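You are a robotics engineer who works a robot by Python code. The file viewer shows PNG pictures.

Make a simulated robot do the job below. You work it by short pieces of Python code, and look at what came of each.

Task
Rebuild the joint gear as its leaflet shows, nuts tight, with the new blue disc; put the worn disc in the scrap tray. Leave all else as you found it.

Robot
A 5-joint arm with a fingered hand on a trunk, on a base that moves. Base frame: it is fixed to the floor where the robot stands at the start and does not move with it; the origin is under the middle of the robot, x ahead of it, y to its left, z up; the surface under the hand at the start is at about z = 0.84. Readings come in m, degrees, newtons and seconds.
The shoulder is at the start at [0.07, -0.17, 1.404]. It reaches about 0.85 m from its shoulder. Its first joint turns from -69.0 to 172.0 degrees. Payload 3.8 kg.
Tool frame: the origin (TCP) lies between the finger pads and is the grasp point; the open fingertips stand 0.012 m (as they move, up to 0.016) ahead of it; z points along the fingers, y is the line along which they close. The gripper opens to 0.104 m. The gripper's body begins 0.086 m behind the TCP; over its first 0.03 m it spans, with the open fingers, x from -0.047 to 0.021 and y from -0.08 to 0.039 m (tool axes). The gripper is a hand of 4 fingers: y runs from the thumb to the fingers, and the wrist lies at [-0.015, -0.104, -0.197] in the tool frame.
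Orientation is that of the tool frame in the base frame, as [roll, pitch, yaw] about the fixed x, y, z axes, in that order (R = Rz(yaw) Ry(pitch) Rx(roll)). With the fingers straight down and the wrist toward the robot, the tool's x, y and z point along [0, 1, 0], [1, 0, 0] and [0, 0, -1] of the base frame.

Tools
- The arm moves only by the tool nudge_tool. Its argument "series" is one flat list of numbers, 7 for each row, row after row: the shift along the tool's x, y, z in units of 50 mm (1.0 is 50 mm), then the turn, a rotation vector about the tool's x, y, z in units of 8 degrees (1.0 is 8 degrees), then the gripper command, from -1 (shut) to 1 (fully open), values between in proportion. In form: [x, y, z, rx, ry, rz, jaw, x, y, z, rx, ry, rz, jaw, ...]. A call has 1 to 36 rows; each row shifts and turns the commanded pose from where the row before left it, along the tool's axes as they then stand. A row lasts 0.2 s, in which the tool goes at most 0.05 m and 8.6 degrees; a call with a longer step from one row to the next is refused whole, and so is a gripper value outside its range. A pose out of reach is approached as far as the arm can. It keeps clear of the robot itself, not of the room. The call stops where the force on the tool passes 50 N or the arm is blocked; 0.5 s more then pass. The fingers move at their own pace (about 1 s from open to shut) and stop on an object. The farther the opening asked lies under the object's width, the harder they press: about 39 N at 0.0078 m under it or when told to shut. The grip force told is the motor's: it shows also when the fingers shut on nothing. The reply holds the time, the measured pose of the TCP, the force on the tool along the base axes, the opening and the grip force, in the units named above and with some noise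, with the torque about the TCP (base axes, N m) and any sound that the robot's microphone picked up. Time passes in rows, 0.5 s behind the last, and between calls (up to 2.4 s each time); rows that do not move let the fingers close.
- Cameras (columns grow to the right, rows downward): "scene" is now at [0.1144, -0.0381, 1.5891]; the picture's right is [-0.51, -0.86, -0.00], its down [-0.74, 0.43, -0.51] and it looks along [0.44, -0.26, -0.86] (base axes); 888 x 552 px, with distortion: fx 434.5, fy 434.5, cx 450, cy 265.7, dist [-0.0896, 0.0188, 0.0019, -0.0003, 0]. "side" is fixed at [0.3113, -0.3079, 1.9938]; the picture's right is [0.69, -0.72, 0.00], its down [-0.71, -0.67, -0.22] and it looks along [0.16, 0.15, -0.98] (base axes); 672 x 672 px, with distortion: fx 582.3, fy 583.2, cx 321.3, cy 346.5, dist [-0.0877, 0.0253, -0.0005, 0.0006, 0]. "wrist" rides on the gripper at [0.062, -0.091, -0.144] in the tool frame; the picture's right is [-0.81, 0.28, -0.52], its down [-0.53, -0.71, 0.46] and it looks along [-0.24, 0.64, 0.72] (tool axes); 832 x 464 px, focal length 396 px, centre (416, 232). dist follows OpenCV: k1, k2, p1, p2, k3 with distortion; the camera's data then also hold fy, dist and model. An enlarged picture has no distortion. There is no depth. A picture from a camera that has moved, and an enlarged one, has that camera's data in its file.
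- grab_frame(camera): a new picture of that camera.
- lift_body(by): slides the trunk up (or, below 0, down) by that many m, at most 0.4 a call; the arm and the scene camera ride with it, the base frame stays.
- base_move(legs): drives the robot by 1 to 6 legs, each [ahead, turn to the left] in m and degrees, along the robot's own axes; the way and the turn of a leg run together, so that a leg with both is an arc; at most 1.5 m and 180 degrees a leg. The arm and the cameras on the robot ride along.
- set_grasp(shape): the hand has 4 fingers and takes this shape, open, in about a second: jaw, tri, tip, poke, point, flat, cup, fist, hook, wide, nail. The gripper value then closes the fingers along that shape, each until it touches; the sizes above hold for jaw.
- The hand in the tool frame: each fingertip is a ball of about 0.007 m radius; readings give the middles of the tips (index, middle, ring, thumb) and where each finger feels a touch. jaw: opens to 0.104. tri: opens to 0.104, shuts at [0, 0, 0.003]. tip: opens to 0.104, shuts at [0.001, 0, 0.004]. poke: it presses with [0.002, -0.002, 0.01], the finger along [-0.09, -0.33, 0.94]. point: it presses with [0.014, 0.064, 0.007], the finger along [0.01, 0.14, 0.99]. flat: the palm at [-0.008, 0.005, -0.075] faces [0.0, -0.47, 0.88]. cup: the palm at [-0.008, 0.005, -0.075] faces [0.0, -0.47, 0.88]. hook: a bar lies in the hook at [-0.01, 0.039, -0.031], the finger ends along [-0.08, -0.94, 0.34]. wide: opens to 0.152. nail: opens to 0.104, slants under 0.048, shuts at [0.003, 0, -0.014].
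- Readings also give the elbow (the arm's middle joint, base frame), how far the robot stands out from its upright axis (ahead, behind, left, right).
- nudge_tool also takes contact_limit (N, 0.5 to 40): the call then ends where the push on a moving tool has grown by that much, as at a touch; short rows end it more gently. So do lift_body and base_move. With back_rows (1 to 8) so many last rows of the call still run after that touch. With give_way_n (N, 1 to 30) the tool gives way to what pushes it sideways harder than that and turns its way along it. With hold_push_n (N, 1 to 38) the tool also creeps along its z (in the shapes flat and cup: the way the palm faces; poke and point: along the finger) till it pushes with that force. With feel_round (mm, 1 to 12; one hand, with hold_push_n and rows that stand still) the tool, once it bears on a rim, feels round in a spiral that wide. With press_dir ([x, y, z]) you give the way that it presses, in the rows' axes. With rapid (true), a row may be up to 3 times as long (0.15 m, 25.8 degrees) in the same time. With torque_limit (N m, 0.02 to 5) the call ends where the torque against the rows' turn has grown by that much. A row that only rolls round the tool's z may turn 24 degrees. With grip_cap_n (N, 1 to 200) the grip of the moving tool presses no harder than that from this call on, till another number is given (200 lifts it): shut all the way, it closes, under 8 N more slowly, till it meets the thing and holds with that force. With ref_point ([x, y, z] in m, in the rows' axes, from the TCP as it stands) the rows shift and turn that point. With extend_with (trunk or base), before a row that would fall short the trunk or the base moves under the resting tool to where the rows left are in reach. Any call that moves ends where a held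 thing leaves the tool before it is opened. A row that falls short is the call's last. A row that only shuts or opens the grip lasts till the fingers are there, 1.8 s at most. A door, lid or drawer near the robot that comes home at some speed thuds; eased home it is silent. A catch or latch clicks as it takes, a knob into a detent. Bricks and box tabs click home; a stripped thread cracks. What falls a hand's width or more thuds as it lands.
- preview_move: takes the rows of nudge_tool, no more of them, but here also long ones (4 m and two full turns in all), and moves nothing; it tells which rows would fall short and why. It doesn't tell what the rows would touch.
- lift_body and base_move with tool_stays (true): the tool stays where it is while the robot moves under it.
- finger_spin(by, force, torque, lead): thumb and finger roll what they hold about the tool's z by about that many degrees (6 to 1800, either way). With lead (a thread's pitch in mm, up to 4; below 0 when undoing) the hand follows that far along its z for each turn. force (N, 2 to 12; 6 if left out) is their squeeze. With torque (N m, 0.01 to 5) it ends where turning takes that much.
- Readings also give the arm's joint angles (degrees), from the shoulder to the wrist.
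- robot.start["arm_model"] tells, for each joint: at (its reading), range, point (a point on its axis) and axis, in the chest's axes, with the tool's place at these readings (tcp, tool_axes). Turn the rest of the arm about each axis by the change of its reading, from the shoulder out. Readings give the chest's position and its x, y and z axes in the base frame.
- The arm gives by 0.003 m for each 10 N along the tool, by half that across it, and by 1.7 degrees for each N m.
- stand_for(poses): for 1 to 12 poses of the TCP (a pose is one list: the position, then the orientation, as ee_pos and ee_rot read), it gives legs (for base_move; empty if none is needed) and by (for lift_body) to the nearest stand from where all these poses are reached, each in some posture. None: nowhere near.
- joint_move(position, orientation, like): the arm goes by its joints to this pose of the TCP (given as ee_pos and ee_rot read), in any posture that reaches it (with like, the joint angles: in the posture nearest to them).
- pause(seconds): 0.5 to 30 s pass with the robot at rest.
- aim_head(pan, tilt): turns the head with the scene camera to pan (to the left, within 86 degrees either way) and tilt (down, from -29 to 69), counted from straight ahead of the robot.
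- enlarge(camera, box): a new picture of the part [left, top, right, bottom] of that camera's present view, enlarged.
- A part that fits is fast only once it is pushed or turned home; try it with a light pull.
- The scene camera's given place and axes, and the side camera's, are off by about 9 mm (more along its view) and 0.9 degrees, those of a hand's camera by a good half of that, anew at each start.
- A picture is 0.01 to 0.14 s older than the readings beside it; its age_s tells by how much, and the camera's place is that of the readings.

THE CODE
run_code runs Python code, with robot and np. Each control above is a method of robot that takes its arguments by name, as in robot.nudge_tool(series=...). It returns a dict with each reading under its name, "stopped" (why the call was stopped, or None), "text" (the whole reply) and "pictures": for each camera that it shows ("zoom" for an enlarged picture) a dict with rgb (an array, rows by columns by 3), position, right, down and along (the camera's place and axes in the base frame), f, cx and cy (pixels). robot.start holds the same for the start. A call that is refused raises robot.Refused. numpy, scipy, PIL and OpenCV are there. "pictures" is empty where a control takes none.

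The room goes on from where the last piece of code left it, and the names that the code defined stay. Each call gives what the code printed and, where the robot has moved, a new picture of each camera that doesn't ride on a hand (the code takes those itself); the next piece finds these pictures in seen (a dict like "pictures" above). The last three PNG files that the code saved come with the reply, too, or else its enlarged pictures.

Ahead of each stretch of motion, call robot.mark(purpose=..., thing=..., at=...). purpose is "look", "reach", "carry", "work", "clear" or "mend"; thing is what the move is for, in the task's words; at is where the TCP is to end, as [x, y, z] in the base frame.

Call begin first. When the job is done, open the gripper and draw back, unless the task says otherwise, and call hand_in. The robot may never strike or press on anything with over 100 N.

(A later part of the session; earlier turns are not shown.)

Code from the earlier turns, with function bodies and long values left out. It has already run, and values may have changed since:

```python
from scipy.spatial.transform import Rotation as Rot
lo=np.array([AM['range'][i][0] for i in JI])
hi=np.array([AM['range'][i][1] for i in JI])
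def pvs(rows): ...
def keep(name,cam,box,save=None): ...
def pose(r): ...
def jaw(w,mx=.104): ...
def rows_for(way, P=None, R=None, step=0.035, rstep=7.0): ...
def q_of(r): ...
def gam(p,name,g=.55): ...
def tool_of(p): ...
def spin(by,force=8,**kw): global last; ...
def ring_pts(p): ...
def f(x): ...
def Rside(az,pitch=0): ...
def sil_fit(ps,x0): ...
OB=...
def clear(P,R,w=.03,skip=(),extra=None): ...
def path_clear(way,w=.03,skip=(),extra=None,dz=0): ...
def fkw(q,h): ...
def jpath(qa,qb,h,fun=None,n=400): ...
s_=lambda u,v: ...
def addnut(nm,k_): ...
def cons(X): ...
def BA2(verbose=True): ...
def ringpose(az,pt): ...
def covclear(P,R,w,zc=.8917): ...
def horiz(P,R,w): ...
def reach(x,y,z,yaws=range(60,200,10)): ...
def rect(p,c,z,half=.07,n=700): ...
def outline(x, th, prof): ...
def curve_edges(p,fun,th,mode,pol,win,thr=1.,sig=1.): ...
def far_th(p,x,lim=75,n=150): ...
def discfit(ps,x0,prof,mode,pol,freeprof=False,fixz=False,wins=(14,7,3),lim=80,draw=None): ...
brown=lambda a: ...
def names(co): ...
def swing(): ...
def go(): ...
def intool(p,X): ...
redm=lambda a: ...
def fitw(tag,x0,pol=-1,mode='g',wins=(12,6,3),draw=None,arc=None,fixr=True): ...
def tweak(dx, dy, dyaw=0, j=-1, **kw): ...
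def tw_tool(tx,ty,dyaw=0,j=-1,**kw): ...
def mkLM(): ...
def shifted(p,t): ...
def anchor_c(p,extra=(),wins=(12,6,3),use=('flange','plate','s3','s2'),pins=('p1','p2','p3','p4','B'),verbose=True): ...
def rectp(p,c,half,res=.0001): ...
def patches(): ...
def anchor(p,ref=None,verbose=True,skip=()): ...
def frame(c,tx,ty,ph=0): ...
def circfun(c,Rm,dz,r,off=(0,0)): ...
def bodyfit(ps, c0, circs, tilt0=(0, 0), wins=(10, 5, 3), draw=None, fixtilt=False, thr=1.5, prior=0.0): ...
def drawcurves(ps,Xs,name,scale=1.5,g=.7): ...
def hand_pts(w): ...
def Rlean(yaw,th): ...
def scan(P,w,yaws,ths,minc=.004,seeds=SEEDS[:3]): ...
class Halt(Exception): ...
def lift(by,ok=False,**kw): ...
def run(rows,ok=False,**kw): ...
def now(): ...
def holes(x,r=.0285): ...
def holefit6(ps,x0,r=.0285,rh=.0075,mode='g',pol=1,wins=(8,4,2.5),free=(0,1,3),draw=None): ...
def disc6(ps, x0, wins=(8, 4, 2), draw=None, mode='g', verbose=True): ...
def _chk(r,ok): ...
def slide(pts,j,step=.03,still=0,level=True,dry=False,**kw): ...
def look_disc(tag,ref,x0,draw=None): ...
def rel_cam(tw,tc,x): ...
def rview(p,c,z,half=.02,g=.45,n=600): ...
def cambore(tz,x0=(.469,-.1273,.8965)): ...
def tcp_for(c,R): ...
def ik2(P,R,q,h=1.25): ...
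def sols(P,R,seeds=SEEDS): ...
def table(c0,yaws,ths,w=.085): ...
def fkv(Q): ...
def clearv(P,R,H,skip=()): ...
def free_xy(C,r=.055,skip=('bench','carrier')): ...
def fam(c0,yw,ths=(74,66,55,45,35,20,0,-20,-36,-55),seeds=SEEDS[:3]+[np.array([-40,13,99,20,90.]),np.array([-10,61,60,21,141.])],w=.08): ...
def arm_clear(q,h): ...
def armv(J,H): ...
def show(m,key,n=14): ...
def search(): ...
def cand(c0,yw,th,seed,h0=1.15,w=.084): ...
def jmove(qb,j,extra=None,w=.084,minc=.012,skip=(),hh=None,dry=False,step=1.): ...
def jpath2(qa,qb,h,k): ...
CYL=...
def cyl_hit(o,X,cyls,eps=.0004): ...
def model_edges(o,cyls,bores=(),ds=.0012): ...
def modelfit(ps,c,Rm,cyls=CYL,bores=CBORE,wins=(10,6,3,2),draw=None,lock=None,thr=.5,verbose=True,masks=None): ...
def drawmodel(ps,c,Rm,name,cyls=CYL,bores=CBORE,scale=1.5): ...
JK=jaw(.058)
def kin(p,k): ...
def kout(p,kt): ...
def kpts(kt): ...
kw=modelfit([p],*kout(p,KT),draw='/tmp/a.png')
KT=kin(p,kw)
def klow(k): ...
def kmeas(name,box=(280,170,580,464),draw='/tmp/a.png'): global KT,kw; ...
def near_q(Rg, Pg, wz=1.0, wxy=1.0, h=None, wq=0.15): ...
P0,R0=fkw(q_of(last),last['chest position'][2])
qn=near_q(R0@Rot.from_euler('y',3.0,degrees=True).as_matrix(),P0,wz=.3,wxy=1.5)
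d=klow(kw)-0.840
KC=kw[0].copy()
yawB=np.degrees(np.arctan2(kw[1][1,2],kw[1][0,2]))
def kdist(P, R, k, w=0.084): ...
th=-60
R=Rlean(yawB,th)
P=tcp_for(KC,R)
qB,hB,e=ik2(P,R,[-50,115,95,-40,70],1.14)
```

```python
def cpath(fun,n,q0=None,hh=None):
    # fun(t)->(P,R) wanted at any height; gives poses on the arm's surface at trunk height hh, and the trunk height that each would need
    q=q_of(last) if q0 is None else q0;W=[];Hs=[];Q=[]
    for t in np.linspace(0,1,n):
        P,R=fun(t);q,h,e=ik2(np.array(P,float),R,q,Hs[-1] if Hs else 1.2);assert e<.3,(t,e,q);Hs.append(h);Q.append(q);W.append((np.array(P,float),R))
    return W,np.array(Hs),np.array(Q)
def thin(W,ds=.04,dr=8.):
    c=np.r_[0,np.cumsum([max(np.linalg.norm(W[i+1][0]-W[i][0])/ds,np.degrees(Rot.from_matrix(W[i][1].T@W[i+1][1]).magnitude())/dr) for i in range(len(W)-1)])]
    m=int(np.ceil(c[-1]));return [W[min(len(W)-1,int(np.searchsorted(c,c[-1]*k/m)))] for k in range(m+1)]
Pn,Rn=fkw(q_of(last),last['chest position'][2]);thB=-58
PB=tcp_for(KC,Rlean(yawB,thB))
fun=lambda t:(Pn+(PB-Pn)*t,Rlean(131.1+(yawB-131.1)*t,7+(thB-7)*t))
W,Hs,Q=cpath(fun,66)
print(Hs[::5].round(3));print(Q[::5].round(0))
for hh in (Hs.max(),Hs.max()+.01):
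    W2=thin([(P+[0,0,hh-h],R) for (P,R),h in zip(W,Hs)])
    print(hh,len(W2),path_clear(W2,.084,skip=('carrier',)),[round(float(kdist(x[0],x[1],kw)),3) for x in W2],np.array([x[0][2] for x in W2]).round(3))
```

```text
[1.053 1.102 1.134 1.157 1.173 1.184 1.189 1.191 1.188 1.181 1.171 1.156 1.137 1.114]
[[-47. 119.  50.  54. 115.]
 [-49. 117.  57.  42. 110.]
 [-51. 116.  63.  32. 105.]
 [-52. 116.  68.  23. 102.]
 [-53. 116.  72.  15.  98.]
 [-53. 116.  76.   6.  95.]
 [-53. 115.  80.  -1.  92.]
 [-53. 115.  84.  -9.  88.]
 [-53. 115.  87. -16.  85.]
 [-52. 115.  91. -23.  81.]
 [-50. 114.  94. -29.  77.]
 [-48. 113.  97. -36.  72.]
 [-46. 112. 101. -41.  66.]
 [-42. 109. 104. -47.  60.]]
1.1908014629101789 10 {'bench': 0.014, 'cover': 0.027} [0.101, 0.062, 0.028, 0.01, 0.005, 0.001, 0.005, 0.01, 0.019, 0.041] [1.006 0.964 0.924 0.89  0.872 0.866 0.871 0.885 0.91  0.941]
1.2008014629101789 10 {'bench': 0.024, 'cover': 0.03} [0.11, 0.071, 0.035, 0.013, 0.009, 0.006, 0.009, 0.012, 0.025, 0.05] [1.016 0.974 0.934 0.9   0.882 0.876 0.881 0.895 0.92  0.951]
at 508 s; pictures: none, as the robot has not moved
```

```python
def go(W2,j,w=.084,minc=.012,skip=(),extra=None,**kw_):
    pc_=path_clear(W2,w,skip=skip,extra=extra);print('   path',len(W2)-1,pc_,'end',W2[-1][0].round(4));assert not pc_ or min(pc_.values())>minc
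    js=j if hasattr(j,'__len__') else [j]*len(W2)
    rows=rows_for([(x[0],x[1],jj,.049) for x,jj in zip(W2[1:],js[1:])],W2[0][0],W2[0][1],rstep=8.5);pv=pvs(rows);assert pv=='None',pv
    return run(rows,**kw_)
robot.mark(purpose='mend',thing='carrier (second pinch to turn it over)',at=PB.round(4).tolist())
lift(1.212-last['chest position'][2])
hh=last['chest position'][2]
W2=thin([(P+[0,0,hh-h],R) for (P,R),h in zip(W,Hs)],.04,7.5)
print(min(arm_clear(q,hh) for q in Q[::5]))
go(W2,jaw(.084),skip=('carrier',))
lift(-(now()[0][2]-PB[2]-0.025))
p=keep('k14w','wrist',(280,170,580,464));kw=modelfit([p],*kw,draw='/tmp/a.png')
```

```text
clock: 510.7 | ee_pos: [0.7384, -0.2542, 1.0235] | ee_rot: [179.8, -7.0, 131.1] | wrist_force: [-0.4, 0.5, -0.5] | moment: [0.02, 0.03, 0.02] | finger_gap: 0.0852 | grasp_force: 0.1 | fingertips: [[-0.0002, 0.0486, 0.0039], [-0.008, -0.0038, -0.0468], [-0.0248, -0.0069, -0.0549], [0.0004, -0.0504, 0.0029]] | joint angles: [-47.3, 118.6, 0.0, 50.6, 0.0, 53.1, 114.5] | chest position: [0.0013, 0.0, 1.2098]
(0.108, 'cover')
   path 10 {'bench': 0.034, 'cover': 0.033} end [ 0.7329 -0.2489  0.9605]
clock: 513.3 | ee_pos: [0.7329, -0.2513, 0.9603] | ee_rot: [-179.9, 58.0, 134.0] | wrist_force: [-0.1, 0.3, -0.8] | moment: [0.01, -0.03, 0.03] | finger_gap: 0.0852 | grasp_force: 0.1 | fingertips: [[-0.0002, 0.0486, 0.0039], [-0.008, -0.0038, -0.0468], [-0.0248, -0.0069, -0.0549], [0.0004, -0.0504, 0.0029]] | joint angles: [-41.5, 109.2, 0.0, 103.7, 0.0, -46.7, 59.4] | joints allow a turn about the tool's z of: [0.0, 0.0] | chest position: [0.0011, 0.0, 1.2096]
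clock: 514.6 | ee_pos: [0.7336, -0.2493, 0.8921] | ee_rot: [-179.9, 58.0, 134.0] | wrist_force: [-0.3, 0.0, 0.1] | moment: [0.02, 0.01, 0.01] | finger_gap: 0.0852 | grasp_force: 0.1 | fingertips: [[-0.0002, 0.0486, 0.0039], [-0.008, -0.0038, -0.0468], [-0.0248, -0.0069, -0.0549], [0.0004, -0.0504, 0.0029]] | joint angles: [-41.8, 109.6, 0.0, 103.6, 0.0, -46.6, 59.9] | chest position: [-0.0006, -0.0, 1.1419]
   model [ 0.7344 -0.2514  0.8629] axis [-0.417  0.412 -0.81 ] psi 144.1 pin0 az 32.5 inl 293 / 348 tool [0.0233 0.0019 0.0148] axis_t [ 0.998 -0.016 -0.068]
at 515 s; pictures: scene, side, a.png
```

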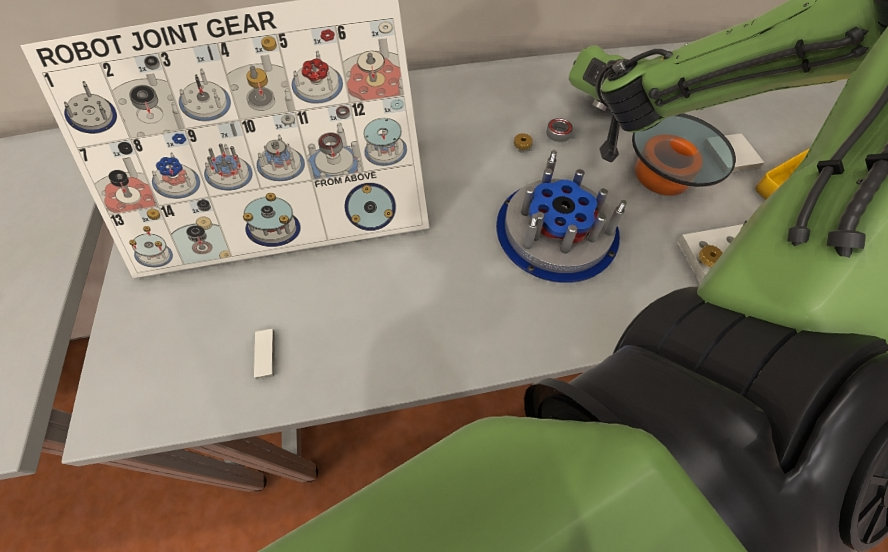

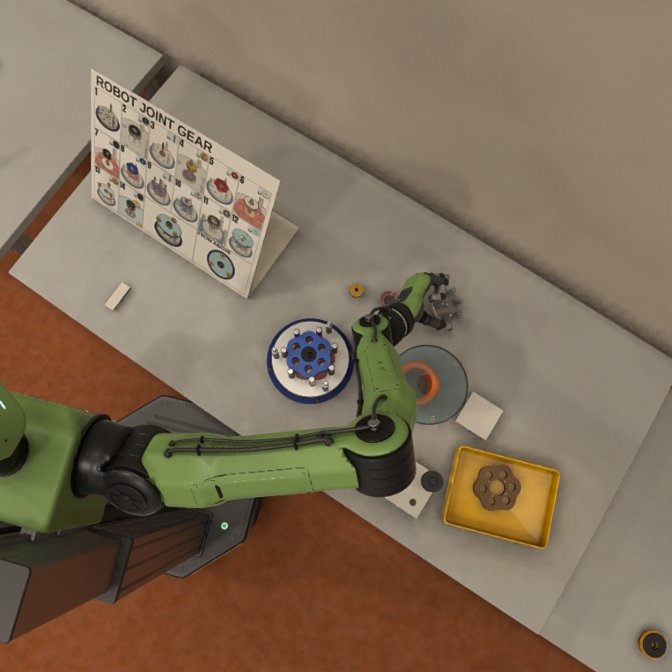

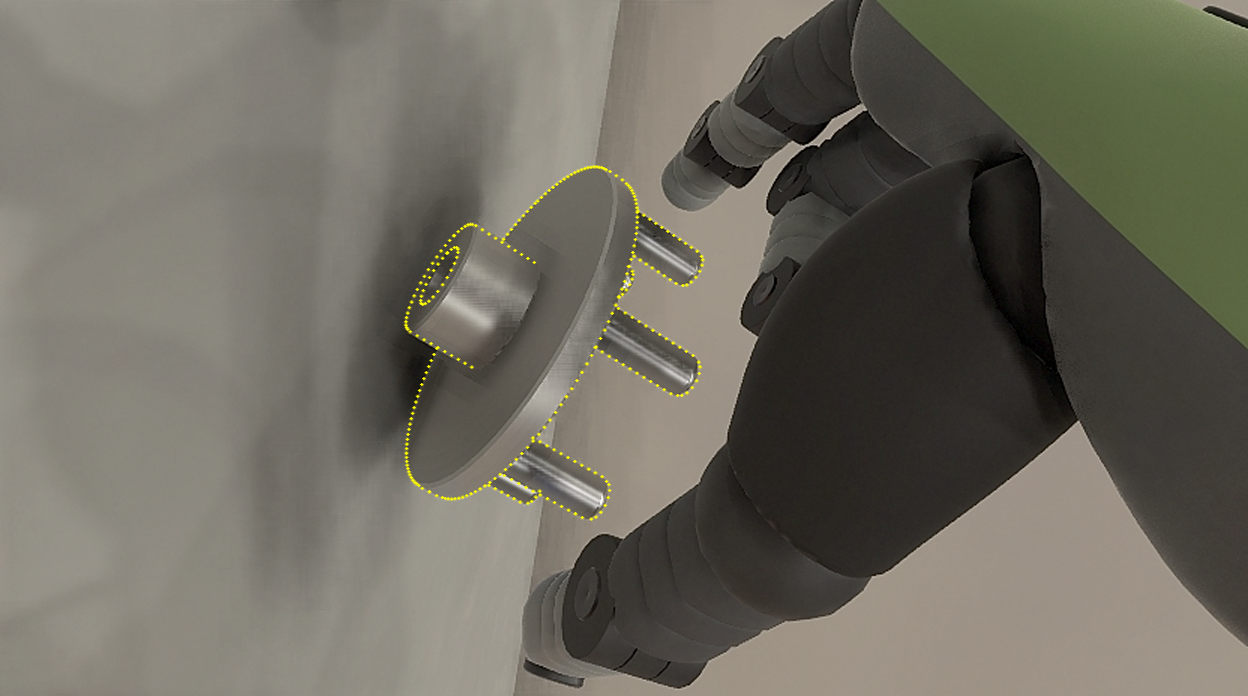

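```python
def tweak2(d,j,dR=None,**kw_):
    P,R=pose(last);q=q_of(last);h=last['chest position'][2];P1,R1=fkw(q,h);dR=np.eye(3) if dR is None else dR
    q2,h2,e=ik2(P1+[d[0],d[1],0],dR@R1,q,min(h,1.48));assert e<.3
    if h>1.48: q2,h2,e=ik2(P1+[d[0],d[1],-.1],dR@R1,q,h-.1);h2+=.1
    dz=h-h2;print('   tweak2 dz mm',round(dz*1000,2));run(rows_for([(P+[d[0],d[1],dz],dR@R,j)],P,R),**kw_);return dz
def goal_shift(p,c,ct):
    # base-frame shift of the tool that brings the point c (as seen in p) to ct in the tool
    P,R=tool_of(p);return np.array(c)-(P+R@np.array(ct))
s=goal_shift(p,kw[0],[0,-.0005,.0028]);print(s)
dz=tweak2(s,jaw(.084))
lift(s[2]-dz,contact_limit=4)
p=keep('k15w','wrist',(280,170,580,464));kw=modelfit([p],*kw,draw='/tmp/a.png')
```

```text
[ 0.0002  0.0032 -0.0261]
   tweak2 dz mm -0.1
clock: 515.2 | ee_pos: [0.7343, -0.2475, 0.8893] | ee_rot: [-179.8, 57.9, 133.9] | wrist_force: [-0.6, 0.8, -0.9] | moment: [-0.02, 0.01, 0.02] | finger_gap: 0.0852 | grasp_force: 0.0 | fingertips: [[-0.0002, 0.0486, 0.0039], [-0.008, -0.0038, -0.0468], [-0.0248, -0.0069, -0.0549], [0.0004, -0.0504, 0.0029]] | joint angles: [-42.9, 111.0, 0.0, 103.7, 0.0, -47.1, 61.6] | joints allow a turn about the tool's z of: [0.0, 0.0] | chest position: [-0.0005, -0.0003, 1.1419]
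clock: 517.5 | ee_pos: [0.7328, -0.2469, 0.8654] | ee_rot: [179.8, 58.0, 133.7] | wrist_force: [0.1, 0.1, 0.4] | moment: [0.0, 0.03, 0.0] | finger_gap: 0.0852 | grasp_force: 0.0 | fingertips: [[-0.0002, 0.0486, 0.0039], [-0.008, -0.0038, -0.0468], [-0.0248, -0.0069, -0.0549], [0.0004, -0.0504, 0.0029]] | joint angles: [-42.6, 110.7, 0.0, 103.8, 0.0, -47.1, 61.1] | chest position: [-0.0015, -0.0006, 1.1155]
   model [ 0.733  -0.2504  0.8625] axis [-0.35   0.349 -0.869] psi 150.4 pin0 az 28.2 inl 194 / 217 tool [ 0.0008 -0.0004  0.0009] axis_t [ 0.999 -0.011  0.043]
at 517 s; pictures: scene, side, a.png
```

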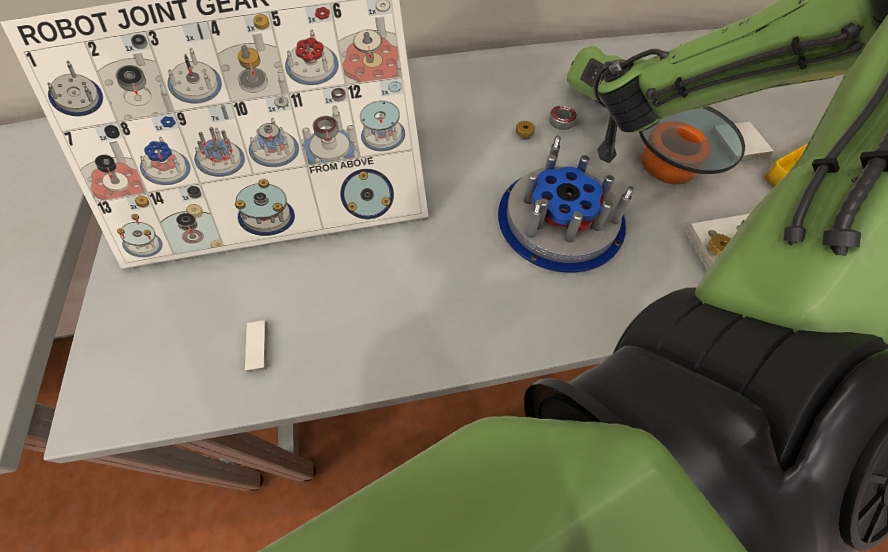

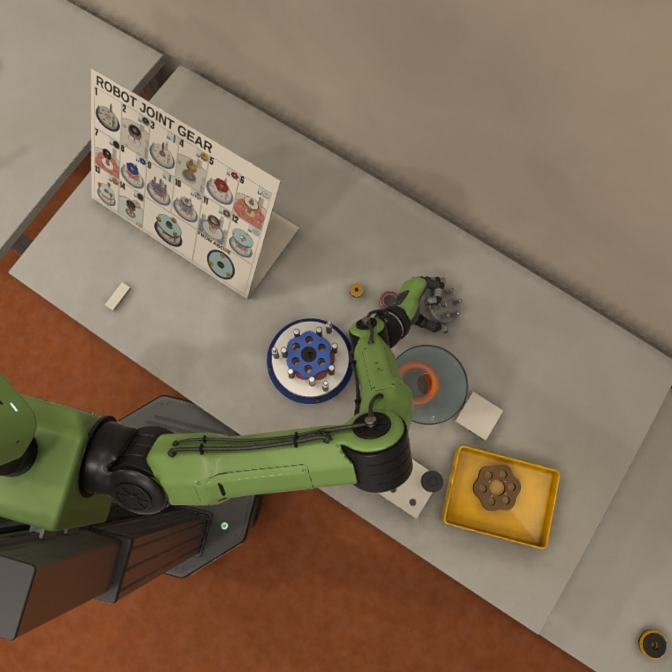

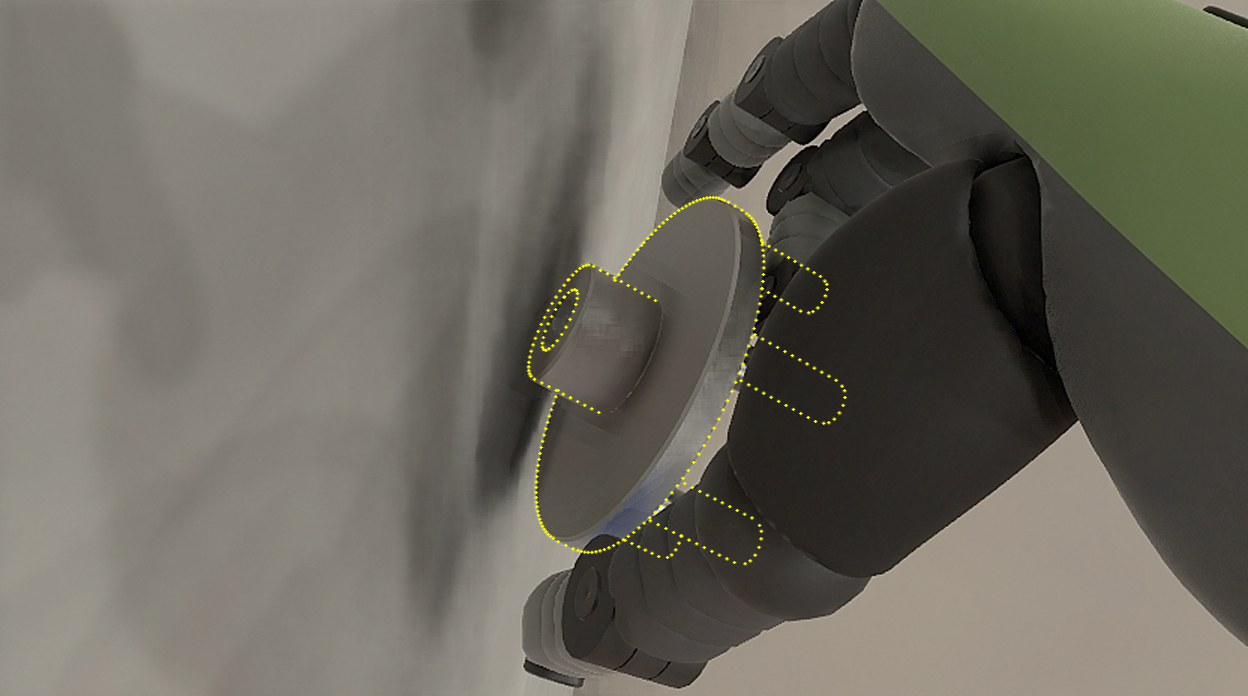

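```python
p=keep('k16w','wrist',(280,170,580,464));kw=modelfit([p],*kw,draw='/tmp/a.png')
ps=keep('k16s','side',(395,262,480,347),'/tmp/b.png');gam(ps,'/tmp/b.png',.7)
KT=kin(p,kw);X=kpts(KT)[:,:3];print(X[-6:].round(4));print(kdist(*tool_of(p),kw))
```

```text
model [ 0.7329 -0.2504  0.8625] axis [-0.35   0.349 -0.869] psi 150.4 pin0 az 31.6 inl 194 / 219 tool [ 0.0008 -0.0004  0.0009] axis_t [ 0.999 -0.011  0.043]
[[-0.0242  0.0313  0.0078]
 [-0.0254  0.0086  0.031 ]
 [-0.0254 -0.0228  0.0229]
 [-0.0242 -0.0315 -0.0083]
 [-0.0229 -0.0088 -0.0314]
 [-0.0229  0.0226 -0.0233]]
0.0048590536146199265
at 517 s; pictures: a.png, b.png
```

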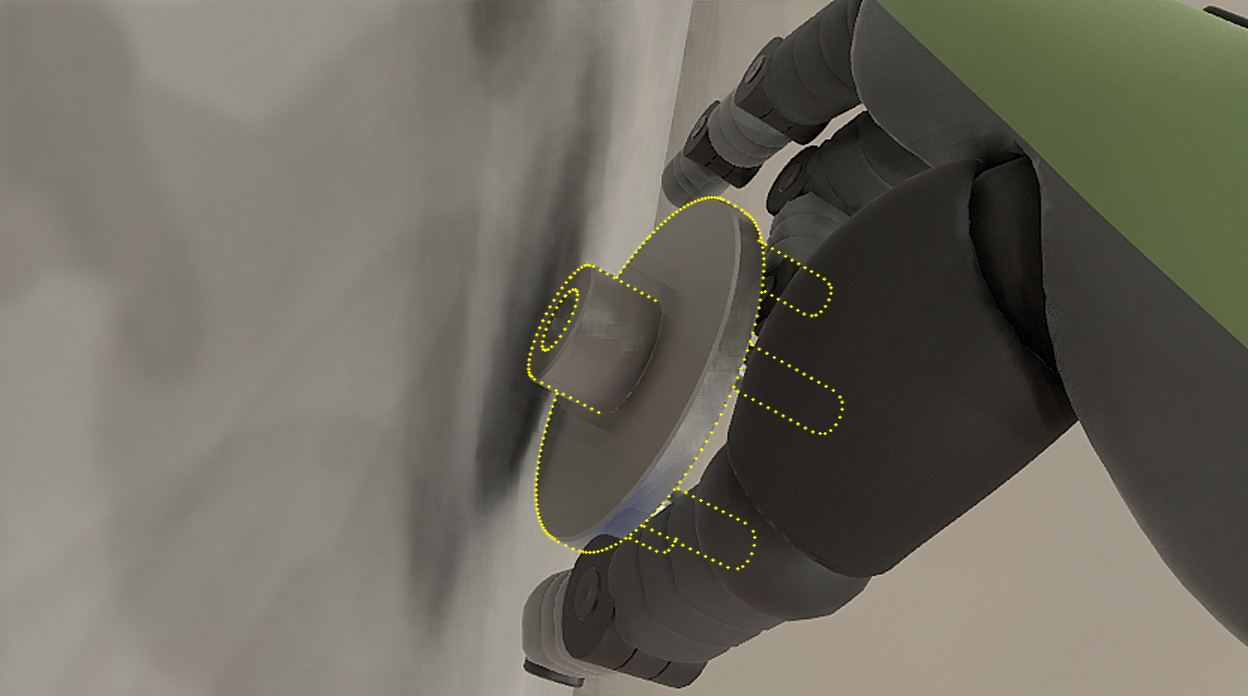

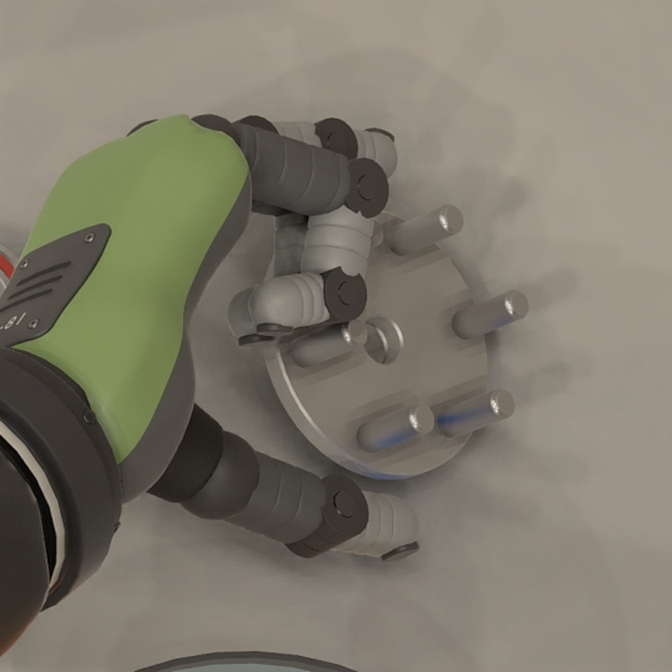

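```python
r=run([[0,0,0,0,0,0,jaw(.078)],[0,0,0,0,0,0,JK],[0,0,0,0,0,0,JK]],grip_cap_n=9)
p=kmeas('k17w')
ps=keep('k17s','side',(395,262,480,347));gam(ps,'/tmp/b.png',.7)
```

```text
clock: 519.6 | ee_pos: [0.7329, -0.2464, 0.8656] | ee_rot: [-180.0, 58.0, 134.0] | wrist_force: [0.8, 0.1, -0.5] | mean force: [-0.11, 0.04, 0.13] | moment: [-0.04, 0.0, -0.01] | finger_gap: 0.0662 | grasp_force: 9.1 | fingertips: [[0.0001, 0.0392, 0.004], [-0.0076, -0.004, -0.0552], [-0.0249, -0.0069, -0.0627], [0.0006, -0.0402, 0.0034]] | touch: [[0.0003, 0.0355, 0.0038], -, -, [-0.0004, -0.0351, 0.0025]] | joint angles: [-42.6, 110.7, 0.0, 103.8, 0.0, -47.1, 61.2] | joints allow a turn about the tool's z of: [0.0, 0.0] | chest position: [-0.0014, -0.0002, 1.1156]
   model [ 0.7338 -0.2496  0.8623] axis [-0.349  0.351 -0.869] psi 150.3 pin0 az 31.4 inl 175 / 202 tool [0.001  0.0004 0.0013] axis_t [ 0.999 -0.009  0.042]
   lowest 0.8401 ang in tool 87.6 touch [[0.0003, 0.0355, 0.0038], None, None, [-0.0004, -0.0351, 0.0025]]
at 520 s; pictures: scene, side, a.png, b.png
```

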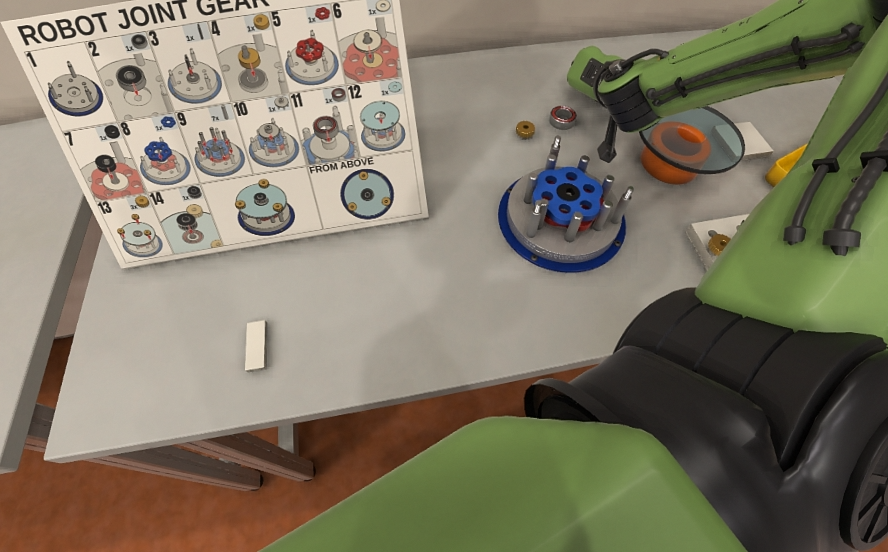

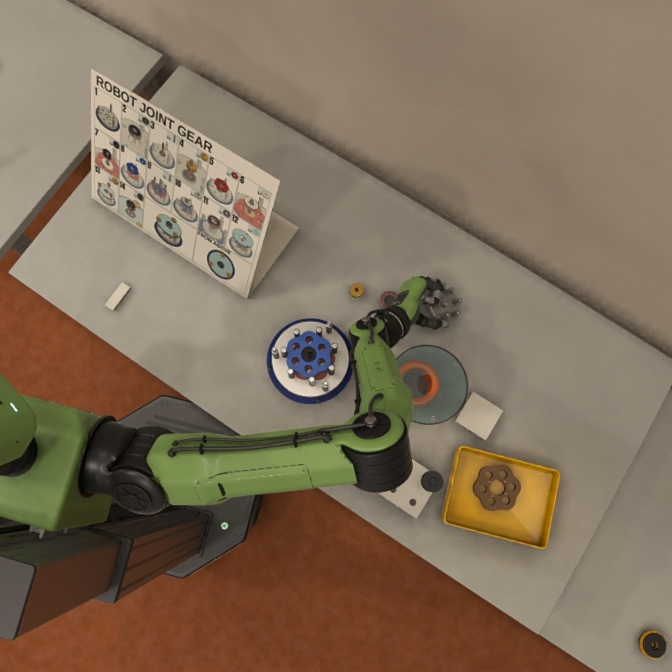

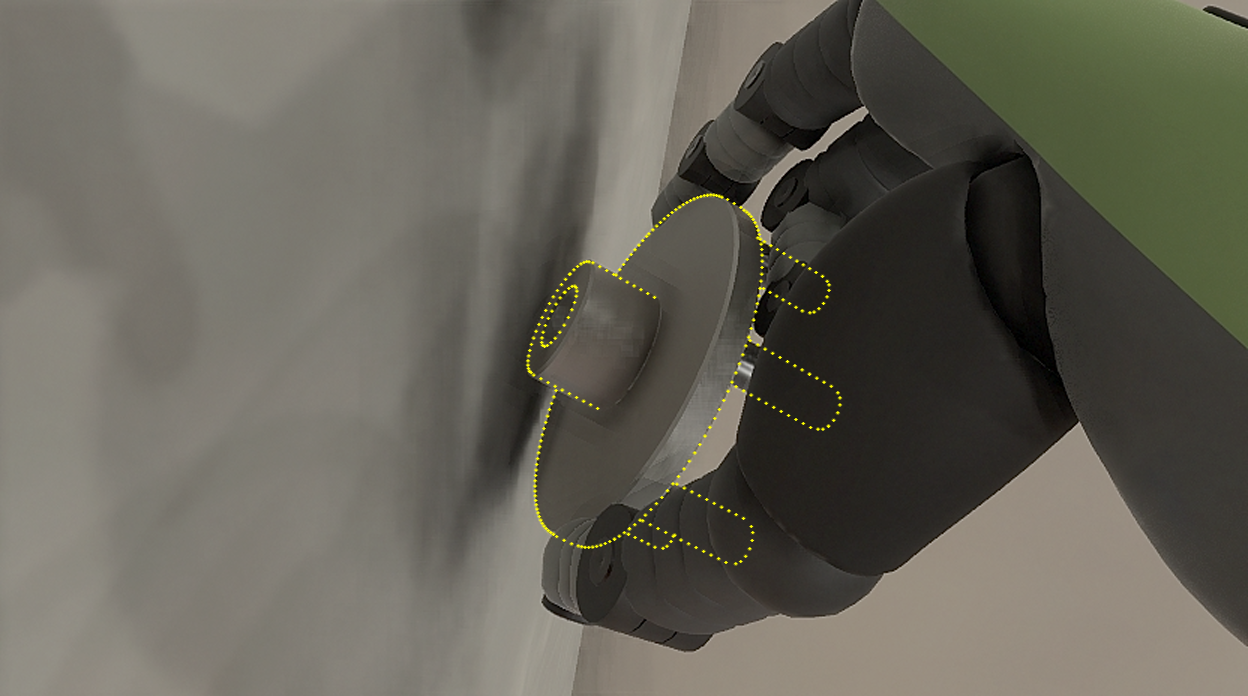

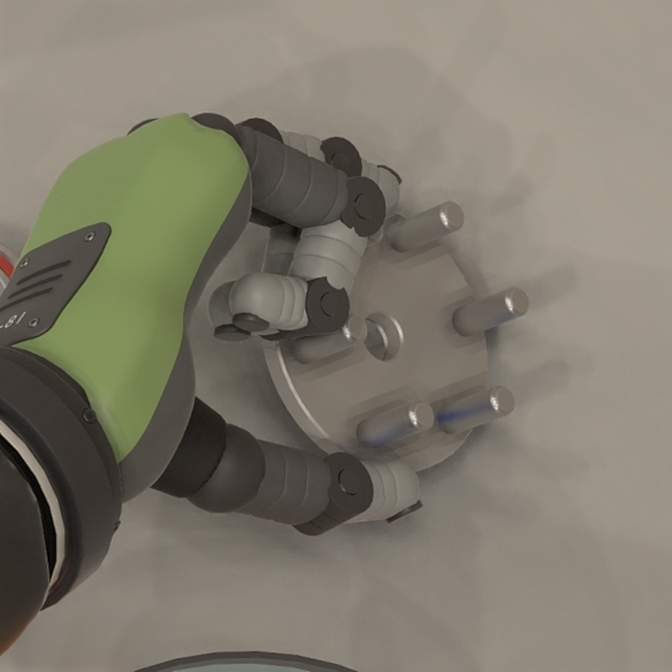

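```python
OB.pop('carrier',None)
res=[]
for xy in [(.75,-.26),(.74,-.22),(.77,-.30),(.78,-.24),(.72,-.26)]:
  for yaw in (50,58,66,74,82,90):
    q=np.array([-27,89,66,26,155.]);h=1.125;best=None
    for th in range(48,72,2):
        R=Rlean(yaw,th);zl=(kpts(KT)[:,:3]@R.T)[:,2].min();P=np.array([*xy,.840-zl])
        q,h,e=ik2(P,R,q,h)
        if e>.3: 
            q=np.array([-27,89,66,26,155.]);h=1.125;continue
        c=clear(P,R,.078);ac=arm_clear(q,h);cb=c.pop('bench');k=min(c,key=c.get)
        if cb>.006 and c[k]>.012 and ac[0]>.015 and (hi-q).min()>3 and (q-lo).min()>3: best=(th,q.round(0),round(h,3),round(cb,3),k,round(c[k],3),ac)
    if best: print(xy,yaw,best)
```

```text
(0.75, -0.26) 50 (52, array([-31.,  88.,  86., -16., 165.]), 1.16, 0.029, 'cover', 0.013, (0.037, 'cover'))
(0.75, -0.26) 58 (52, array([-30.,  87.,  80.,  -4., 160.]), 1.155, 0.029, 'cover', 0.013, (0.037, 'cover'))
(0.75, -0.26) 66 (52, array([-30.,  90.,  75.,   9., 158.]), 1.138, 0.029, 'cover', 0.015, (0.037, 'cover'))
(0.75, -0.26) 74 (54, array([-28.,  92.,  68.,  23., 158.]), 1.101, 0.028, 'cover', 0.015, (0.031, 'cover'))
(0.75, -0.26) 82 (56, array([-26.,  97.,  60.,  38., 160.]), 1.036, 0.026, 'cover', 0.014, (0.026, 'cover'))
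(0.75, -0.26) 90 (52, array([-25., 110.,  47.,  58., 167.]), 0.911, 0.029, 'cover', 0.031, (0.02, 'unit'))
(0.74, -0.22) 50 (52, array([-32.,  91.,  94., -24., 168.]), 1.15, 0.029, 'cover', 0.014, (0.037, 'cover'))
(0.74, -0.22) 58 (52, array([-30.,  89.,  88., -12., 161.]), 1.152, 0.029, 'cover', 0.014, (0.037, 'cover'))
(0.74, -0.22) 66 (52, array([-30.,  90.,  83.,   0., 158.]), 1.143, 0.029, 'cover', 0.014, (0.037, 'cover'))
(0.74, -0.22) 74 (52, array([-29.,  92.,  77.,  13., 157.]), 1.12, 0.029, 'cover', 0.016, (0.037, 'cover'))
(0.74, -0.22) 82 (54, array([-28.,  95.,  71.,  27., 158.]), 1.077, 0.028, 'cover', 0.016, (0.031, 'cover'))
(0.74, -0.22) 90 (56, array([-24., 102.,  62.,  44., 162.]), 0.994, 0.026, 'cover', 0.013, (0.025, 'cover'))
(0.77, -0.3) 50 (52, array([-32.,  91.,  77.,  -7., 168.]), 1.142, 0.029, 'cover', 0.015, (0.037, 'cover'))
(0.77, -0.3) 58 (54, array([-29.,  89.,  70.,   6., 163.]), 1.125, 0.028, 'cover', 0.016, (0.031, 'cover'))
(0.77, -0.3) 66 (56, array([-27.,  91.,  64.,  21., 162.]), 1.088, 0.026, 'cover', 0.013, (0.025, 'cover'))
(0.77, -0.3) 74 (56, array([-26.,  97.,  56.,  36., 164.]), 1.027, 0.026, 'cover', 0.022, (0.023, 'unit'))
(0.77, -0.3) 82 (48, array([-31., 109.,  44.,  52., 167.]), 0.951, 0.029, 'cover', 0.043, (0.033, 'unit'))
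(0.78, -0.24) 66 (54, array([-29.,  98.,  74.,  10., 168.]), 1.069, 0.028, 'cover', 0.016, (0.031, 'cover'))
(0.78, -0.24) 74 (56, array([-26., 101.,  66.,  26., 168.]), 1.015, 0.026, 'cover', 0.014, (0.025, 'cover'))
(0.78, -0.24) 82 (48, array([-30., 110.,  57.,  39., 168.]), 0.973, 0.029, 'cover', 0.039, (0.049, 'cover'))
at 520 s; pictures: none, as the robot has not moved
```

```python
R=Rlean(80,55);zl=(kpts(KT)[:,:3]@R.T)[:,2].min();PE=np.array([.752,-.258,.840-zl]);qE,hE,e=ik2(PE,R,[-27,96,62,35,160],1.05);print(PE,qE,hE,e,arm_clear(qE,hE),{k:round(v,3) for k,v in clear(PE,R,.078).items() if v<.04})
h0=last['chest position'][2]
for hh in (1.2,1.22,1.24,1.26):
    W=jmove(qE,JK,extra=kpts(KT),w=.066,hh=hh,dry=True)
print(np.array([x[0] for x in W]).round(3))
Pn,Rn=fkw(q_of(last),h0)
fun=lambda t:(Pn+(PE-Pn)*t,Rlean(134+(80-134)*t,-58+113*t))
Wc,Hs,Q=cpath(fun,66);print(Hs[::5].round(3));print(Q[::8].round(0))
```

```text
[ 0.752  -0.258   0.8787] [-26.7539  96.0547  62.5773  34.0026 159.87  ] 1.0529973438727387 2.5163609477552563e-13 (0.028, 'cover') {'bench': 0.027, 'cover': 0.015}
   path 16 {} arm (0.105, 'studA') zmin 0.945 end [ 0.752  -0.258   1.0257]
   path 16 {} arm (0.123, 'studA') zmin 0.965 end [ 0.752  -0.258   1.0457]
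   path 16 {} arm (0.141, 'studA') zmin 0.985 end [ 0.752  -0.258   1.0657]
   path 16 {} arm (0.159, 'studA') zmin 1.005 end [ 0.752  -0.258   1.0857]
[[ 0.733 -0.247  1.01 ]
 [ 0.74  -0.246  1.007]
 [ 0.747 -0.245  1.005]
 [ 0.752 -0.244  1.005]
 [ 0.757 -0.243  1.005]
 [ 0.761 -0.241  1.007]
 [ 0.764 -0.241  1.01 ]
 [ 0.767 -0.24   1.014]
 [ 0.768 -0.24   1.019]
 [ 0.769 -0.24   1.024]
 [ 0.769 -0.24   1.031]
 [ 0.768 -0.241  1.039]
 [ 0.766 -0.243  1.047]
 [ 0.764 -0.246  1.056]
 [ 0.761 -0.249  1.066]
 [ 0.757 -0.253  1.076]
 [ 0.752 -0.258  1.086]]
Traceback (most recent call last):
  File "code194", line 8, in <module>
    Wc,Hs,Q=cpath(fun,66);print(Hs[::5].round(3));print(Q[::8].round(0))
            ~~~~~^^^^^^^^
  File "code188", line 5, in cpath
    P,R=fun(t);q,h,e=ik2(np.array(P,float),R,q,Hs[-1] if Hs else 1.2);assert e<.3,(t,e,q);Hs.append(h);Q.append(q);W.append((np.array(P,float),R))
                                                                             ^^^^
AssertionError: (np.float64(0.23076923076923078), 0.7085714787170941, array([-66.    , 125.2268,  83.642 , -23.3497, 107.2903]))
at 520 s; pictures: none, as the robot has not moved
```

```python
W=jmove(qE,JK,extra=kpts(KT),w=.066,hh=1.165,dry=True)
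robot.mark(purpose='mend',thing='carrier (roll it onto its pins)',at=PE.round(4).tolist())
lift(1.165-h0)
p=kmeas('k18w')
assert last['grasp_force']>7 and abs(KT[0][0])<.003
jmove(qE,JK,extra=kpts(KT),w=.066)
p=kmeas('k19w')
lift(-(klow(kw)-0.840-0.012),contact_limit=8)
p=kmeas('k20w')
```

```text
path 16 {'gear': 0.036, 'bench': 0.037} arm (0.073, 'gear') zmin 0.91 end [ 0.752  -0.258   0.9907]
clock: 520.8 | ee_pos: [0.7332, -0.2473, 0.915] | ee_rot: [-179.9, 57.8, 133.9] | wrist_force: [0.5, 0.1, -2.2] | moment: [-0.01, -0.01, 0.0] | finger_gap: 0.0654 | grasp_force: 9.1 | fingertips: [[0.0001, 0.0392, 0.004], [-0.0078, -0.0027, -0.0583], [-0.0256, -0.0055, -0.0652], [0.0008, -0.0407, 0.0025]] | touch: [[0.0003, 0.035, 0.0045], -, -, [0.0017, -0.035, 0.0027]] | joint angles: [-42.8, 110.9, 0.0, 103.8, 0.0, -47.1, 61.4] | chest position: [0.0006, -0.0005, 1.1643]
   model [ 0.7329 -0.2481  0.911 ] axis [-0.328  0.344 -0.88 ] psi 151.6 pin0 az 30.5 inl 238 / 265 tool [0.0019 0.0001 0.0009] axis_t [0.998 0.003 0.064]
   lowest 0.8888 ang in tool 86.4 touch [[0.0003, 0.035, 0.0045], None, None, [0.0017, -0.035, 0.0027]]
   path 16 {'gear': 0.035, 'bench': 0.036} arm (0.072, 'gear') zmin 0.909 end [ 0.752 -0.258  0.99 ]
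clock: 524.4 | ee_pos: [0.7526, -0.2597, 0.9908] | ee_rot: [179.6, -55.0, 80.2] | wrist_force: [-0.2, -0.5, -1.1] | moment: [0.0, 0.0, -0.02] | finger_gap: 0.0658 | grasp_force: 8.8 | fingertips: [[0.0001, 0.0392, 0.004], [-0.0078, -0.0027, -0.0583], [-0.0266, -0.0037, -0.0656], [-0.0002, -0.0406, 0.0025]] | touch: [[0.0003, 0.0345, 0.004], -, -, [0.0001, -0.0351, 0.0036]] | joint angles: [-26.5, 95.8, 0.0, 62.6, 0.0, 33.9, 159.5] | joints allow a turn about the tool's z of: [0.0, 0.0] | chest position: [0.0005, 0.0002, 1.1653]
   model [ 0.752  -0.256   0.9906] axis [0.099 0.599 0.794] psi 37.4 pin0 az 2.1 inl 215 / 269 tool [ 0.0012 -0.0001  0.0009] axis_t [ 0.999 -0.004  0.047]
   lowest 0.9518 ang in tool 87.3 touch [[0.0003, 0.0345, 0.004], None, None, [0.0001, -0.0351, 0.0036]]
clock: 531.1 | ee_pos: [0.7528, -0.2599, 0.8914] | ee_rot: [179.4, -55.0, 80.5] | wrist_force: [-1.0, 0.1, -1.2] | moment: [-0.01, 0.02, 0.01] | finger_gap: 0.0658 | grasp_force: 8.7 | fingertips: [[0.0001, 0.0392, 0.004], [-0.0078, -0.0027, -0.0583], [-0.0266, -0.0037, -0.0656], [-0.0002, -0.0406, 0.0025]] | touch: [[-0.0002, 0.0341, 0.0039], -, -, [0.0004, -0.0357, 0.0029]] | joint angles: [-26.6, 96.0, 0.0, 62.5, 0.0, 34.1, 159.6] | chest position: [-0.0, -0.0003, 1.0647]
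   model [ 0.7527 -0.2578  0.8901] axis [0.098 0.606 0.79 ] psi 37.8 pin0 az 1.8 inl 211 / 276 tool [0.0006 0.0006 0.0017] axis_t [ 0.999 -0.005  0.05 ]
   lowest 0.8513 ang in tool 87.1 touch [[-0.0002, 0.0341, 0.0039], None, None, [0.0004, -0.0357, 0.0029]]
at 531 s; pictures: scene, side, a.png
```

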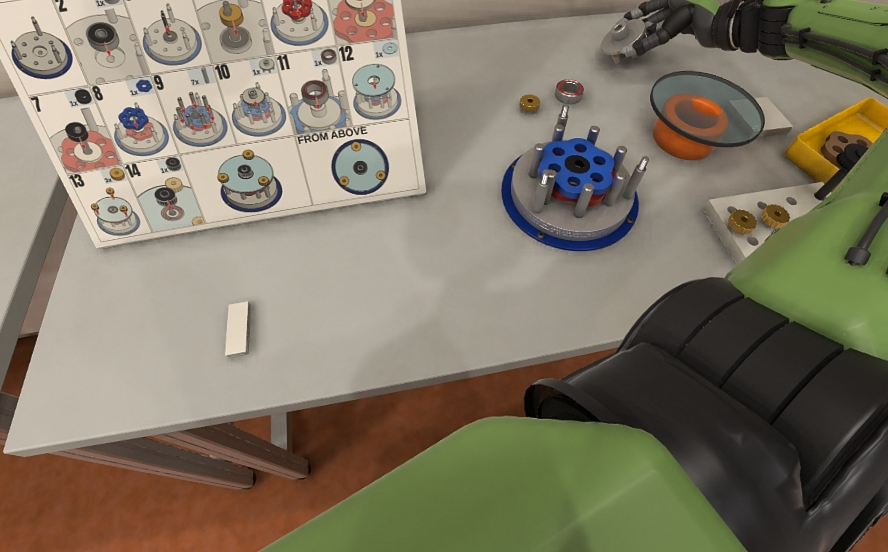

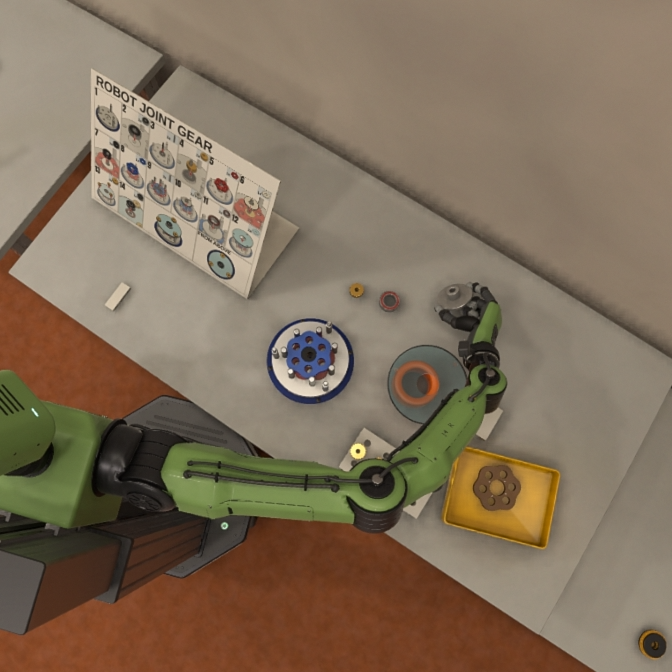

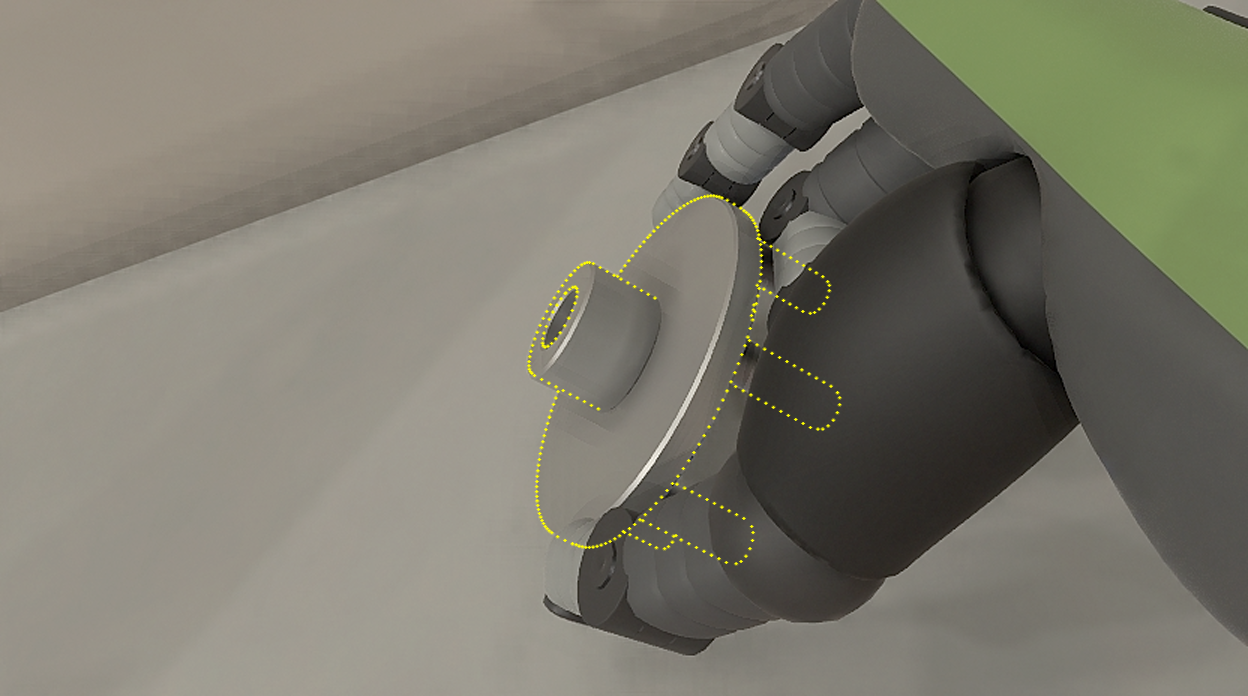

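```python
r=lift(-0.016,ok=True,contact_limit=2.5)
p=kmeas('k21w')
assert klow(kw)<.843
r=run([[0,0,0,0,0,0,jaw(w)] for w in (.0655,.069,.0725,.0725,.077,.077)],ok=True)
print(last.get('sound'),last['text'][-300:])
p=keep('k22w','wrist',(280,170,580,464),'/tmp/b.png')
ps=keep('k22s','side',(415,255,505,345));gam(ps,'/tmp/c.png',.7)
```

```text
clock: 532.8 | ee_pos: [0.7525, -0.2601, 0.8788] | ee_rot: [179.6, -55.1, 80.4] | wrist_force: [0.0, -1.1, 0.3] | moment: [0.01, -0.02, -0.01] | finger_gap: 0.0655 | grasp_force: 9.1 | fingertips: [[0.0001, 0.0392, 0.004], [-0.0078, -0.0027, -0.0583], [-0.0266, -0.0037, -0.0656], [0.0012, -0.0406, 0.0029]] | touch: [[-0.0002, 0.0341, 0.0037], -, -, [0.001, -0.0349, 0.0029]] | joint angles: [-26.5, 96.0, 0.0, 62.3, 0.0, 34.4, 159.6] | chest position: [0.0005, 0.0006, 1.0515] | stopped: the force on the tool changed by as much as was asked; the commanded pose is now the measured one
   model [ 0.7545 -0.2578  0.8786] axis [0.102 0.563 0.82 ] psi 34.9 pin0 az 2.3 inl 188 / 258 tool [0.0017 0.0003 0.0009] axis_t [1.    0.008 0.001]
   lowest 0.8401 ang in tool 89.9 touch [[-0.0002, 0.0341, 0.0037], None, None, [0.001, -0.0349, 0.0029]]
clock: 534.4 | ee_pos: [0.7524, -0.2599, 0.8786] | ee_rot: [179.6, -55.1, 80.4] | wrist_force: [-0.4, -0.4, -0.4] | mean force: [-0.63, -0.13, 0.19] | moment: [0.01, 0.0, -0.02] | finger_gap: 0.0761 | grasp_force: 0.1 | fingertips: [[0.0, 0.0441, 0.0032], [-0.0078, -0.0027, -0.0583], [-0.0266, -0.0037, -0.0656], [0.0011, -0.0463, 0.003]] | joint angles: [-26.5, 96.0, 0.0, 62.3, 0.0, 34.4, 159.6] | joints allow a turn about the tool's z of: [0.0, 0.0] | chest position: [0.0005, 0.0007, 1.0515]
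None s z of: [0.0, 0.0]
trunk travel left (down, up): [-0.505, 0.435]
robot x, y, heading: [0.0024, -0.0017, 30.2]
stands out: [0.569, 0.272, 0.309, 0.712]
chest position: [0.0005, 0.0007, 1.0515]
chest axes: [[0.866, 0.5, 0.0], [-0.5, 0.866, 0.0004], [0.0002, -0.0003, 1.0]]
head pan, tilt: [-30.4, 59.1]
at 534 s; pictures: scene, side, a.png, b.png, c.png
```

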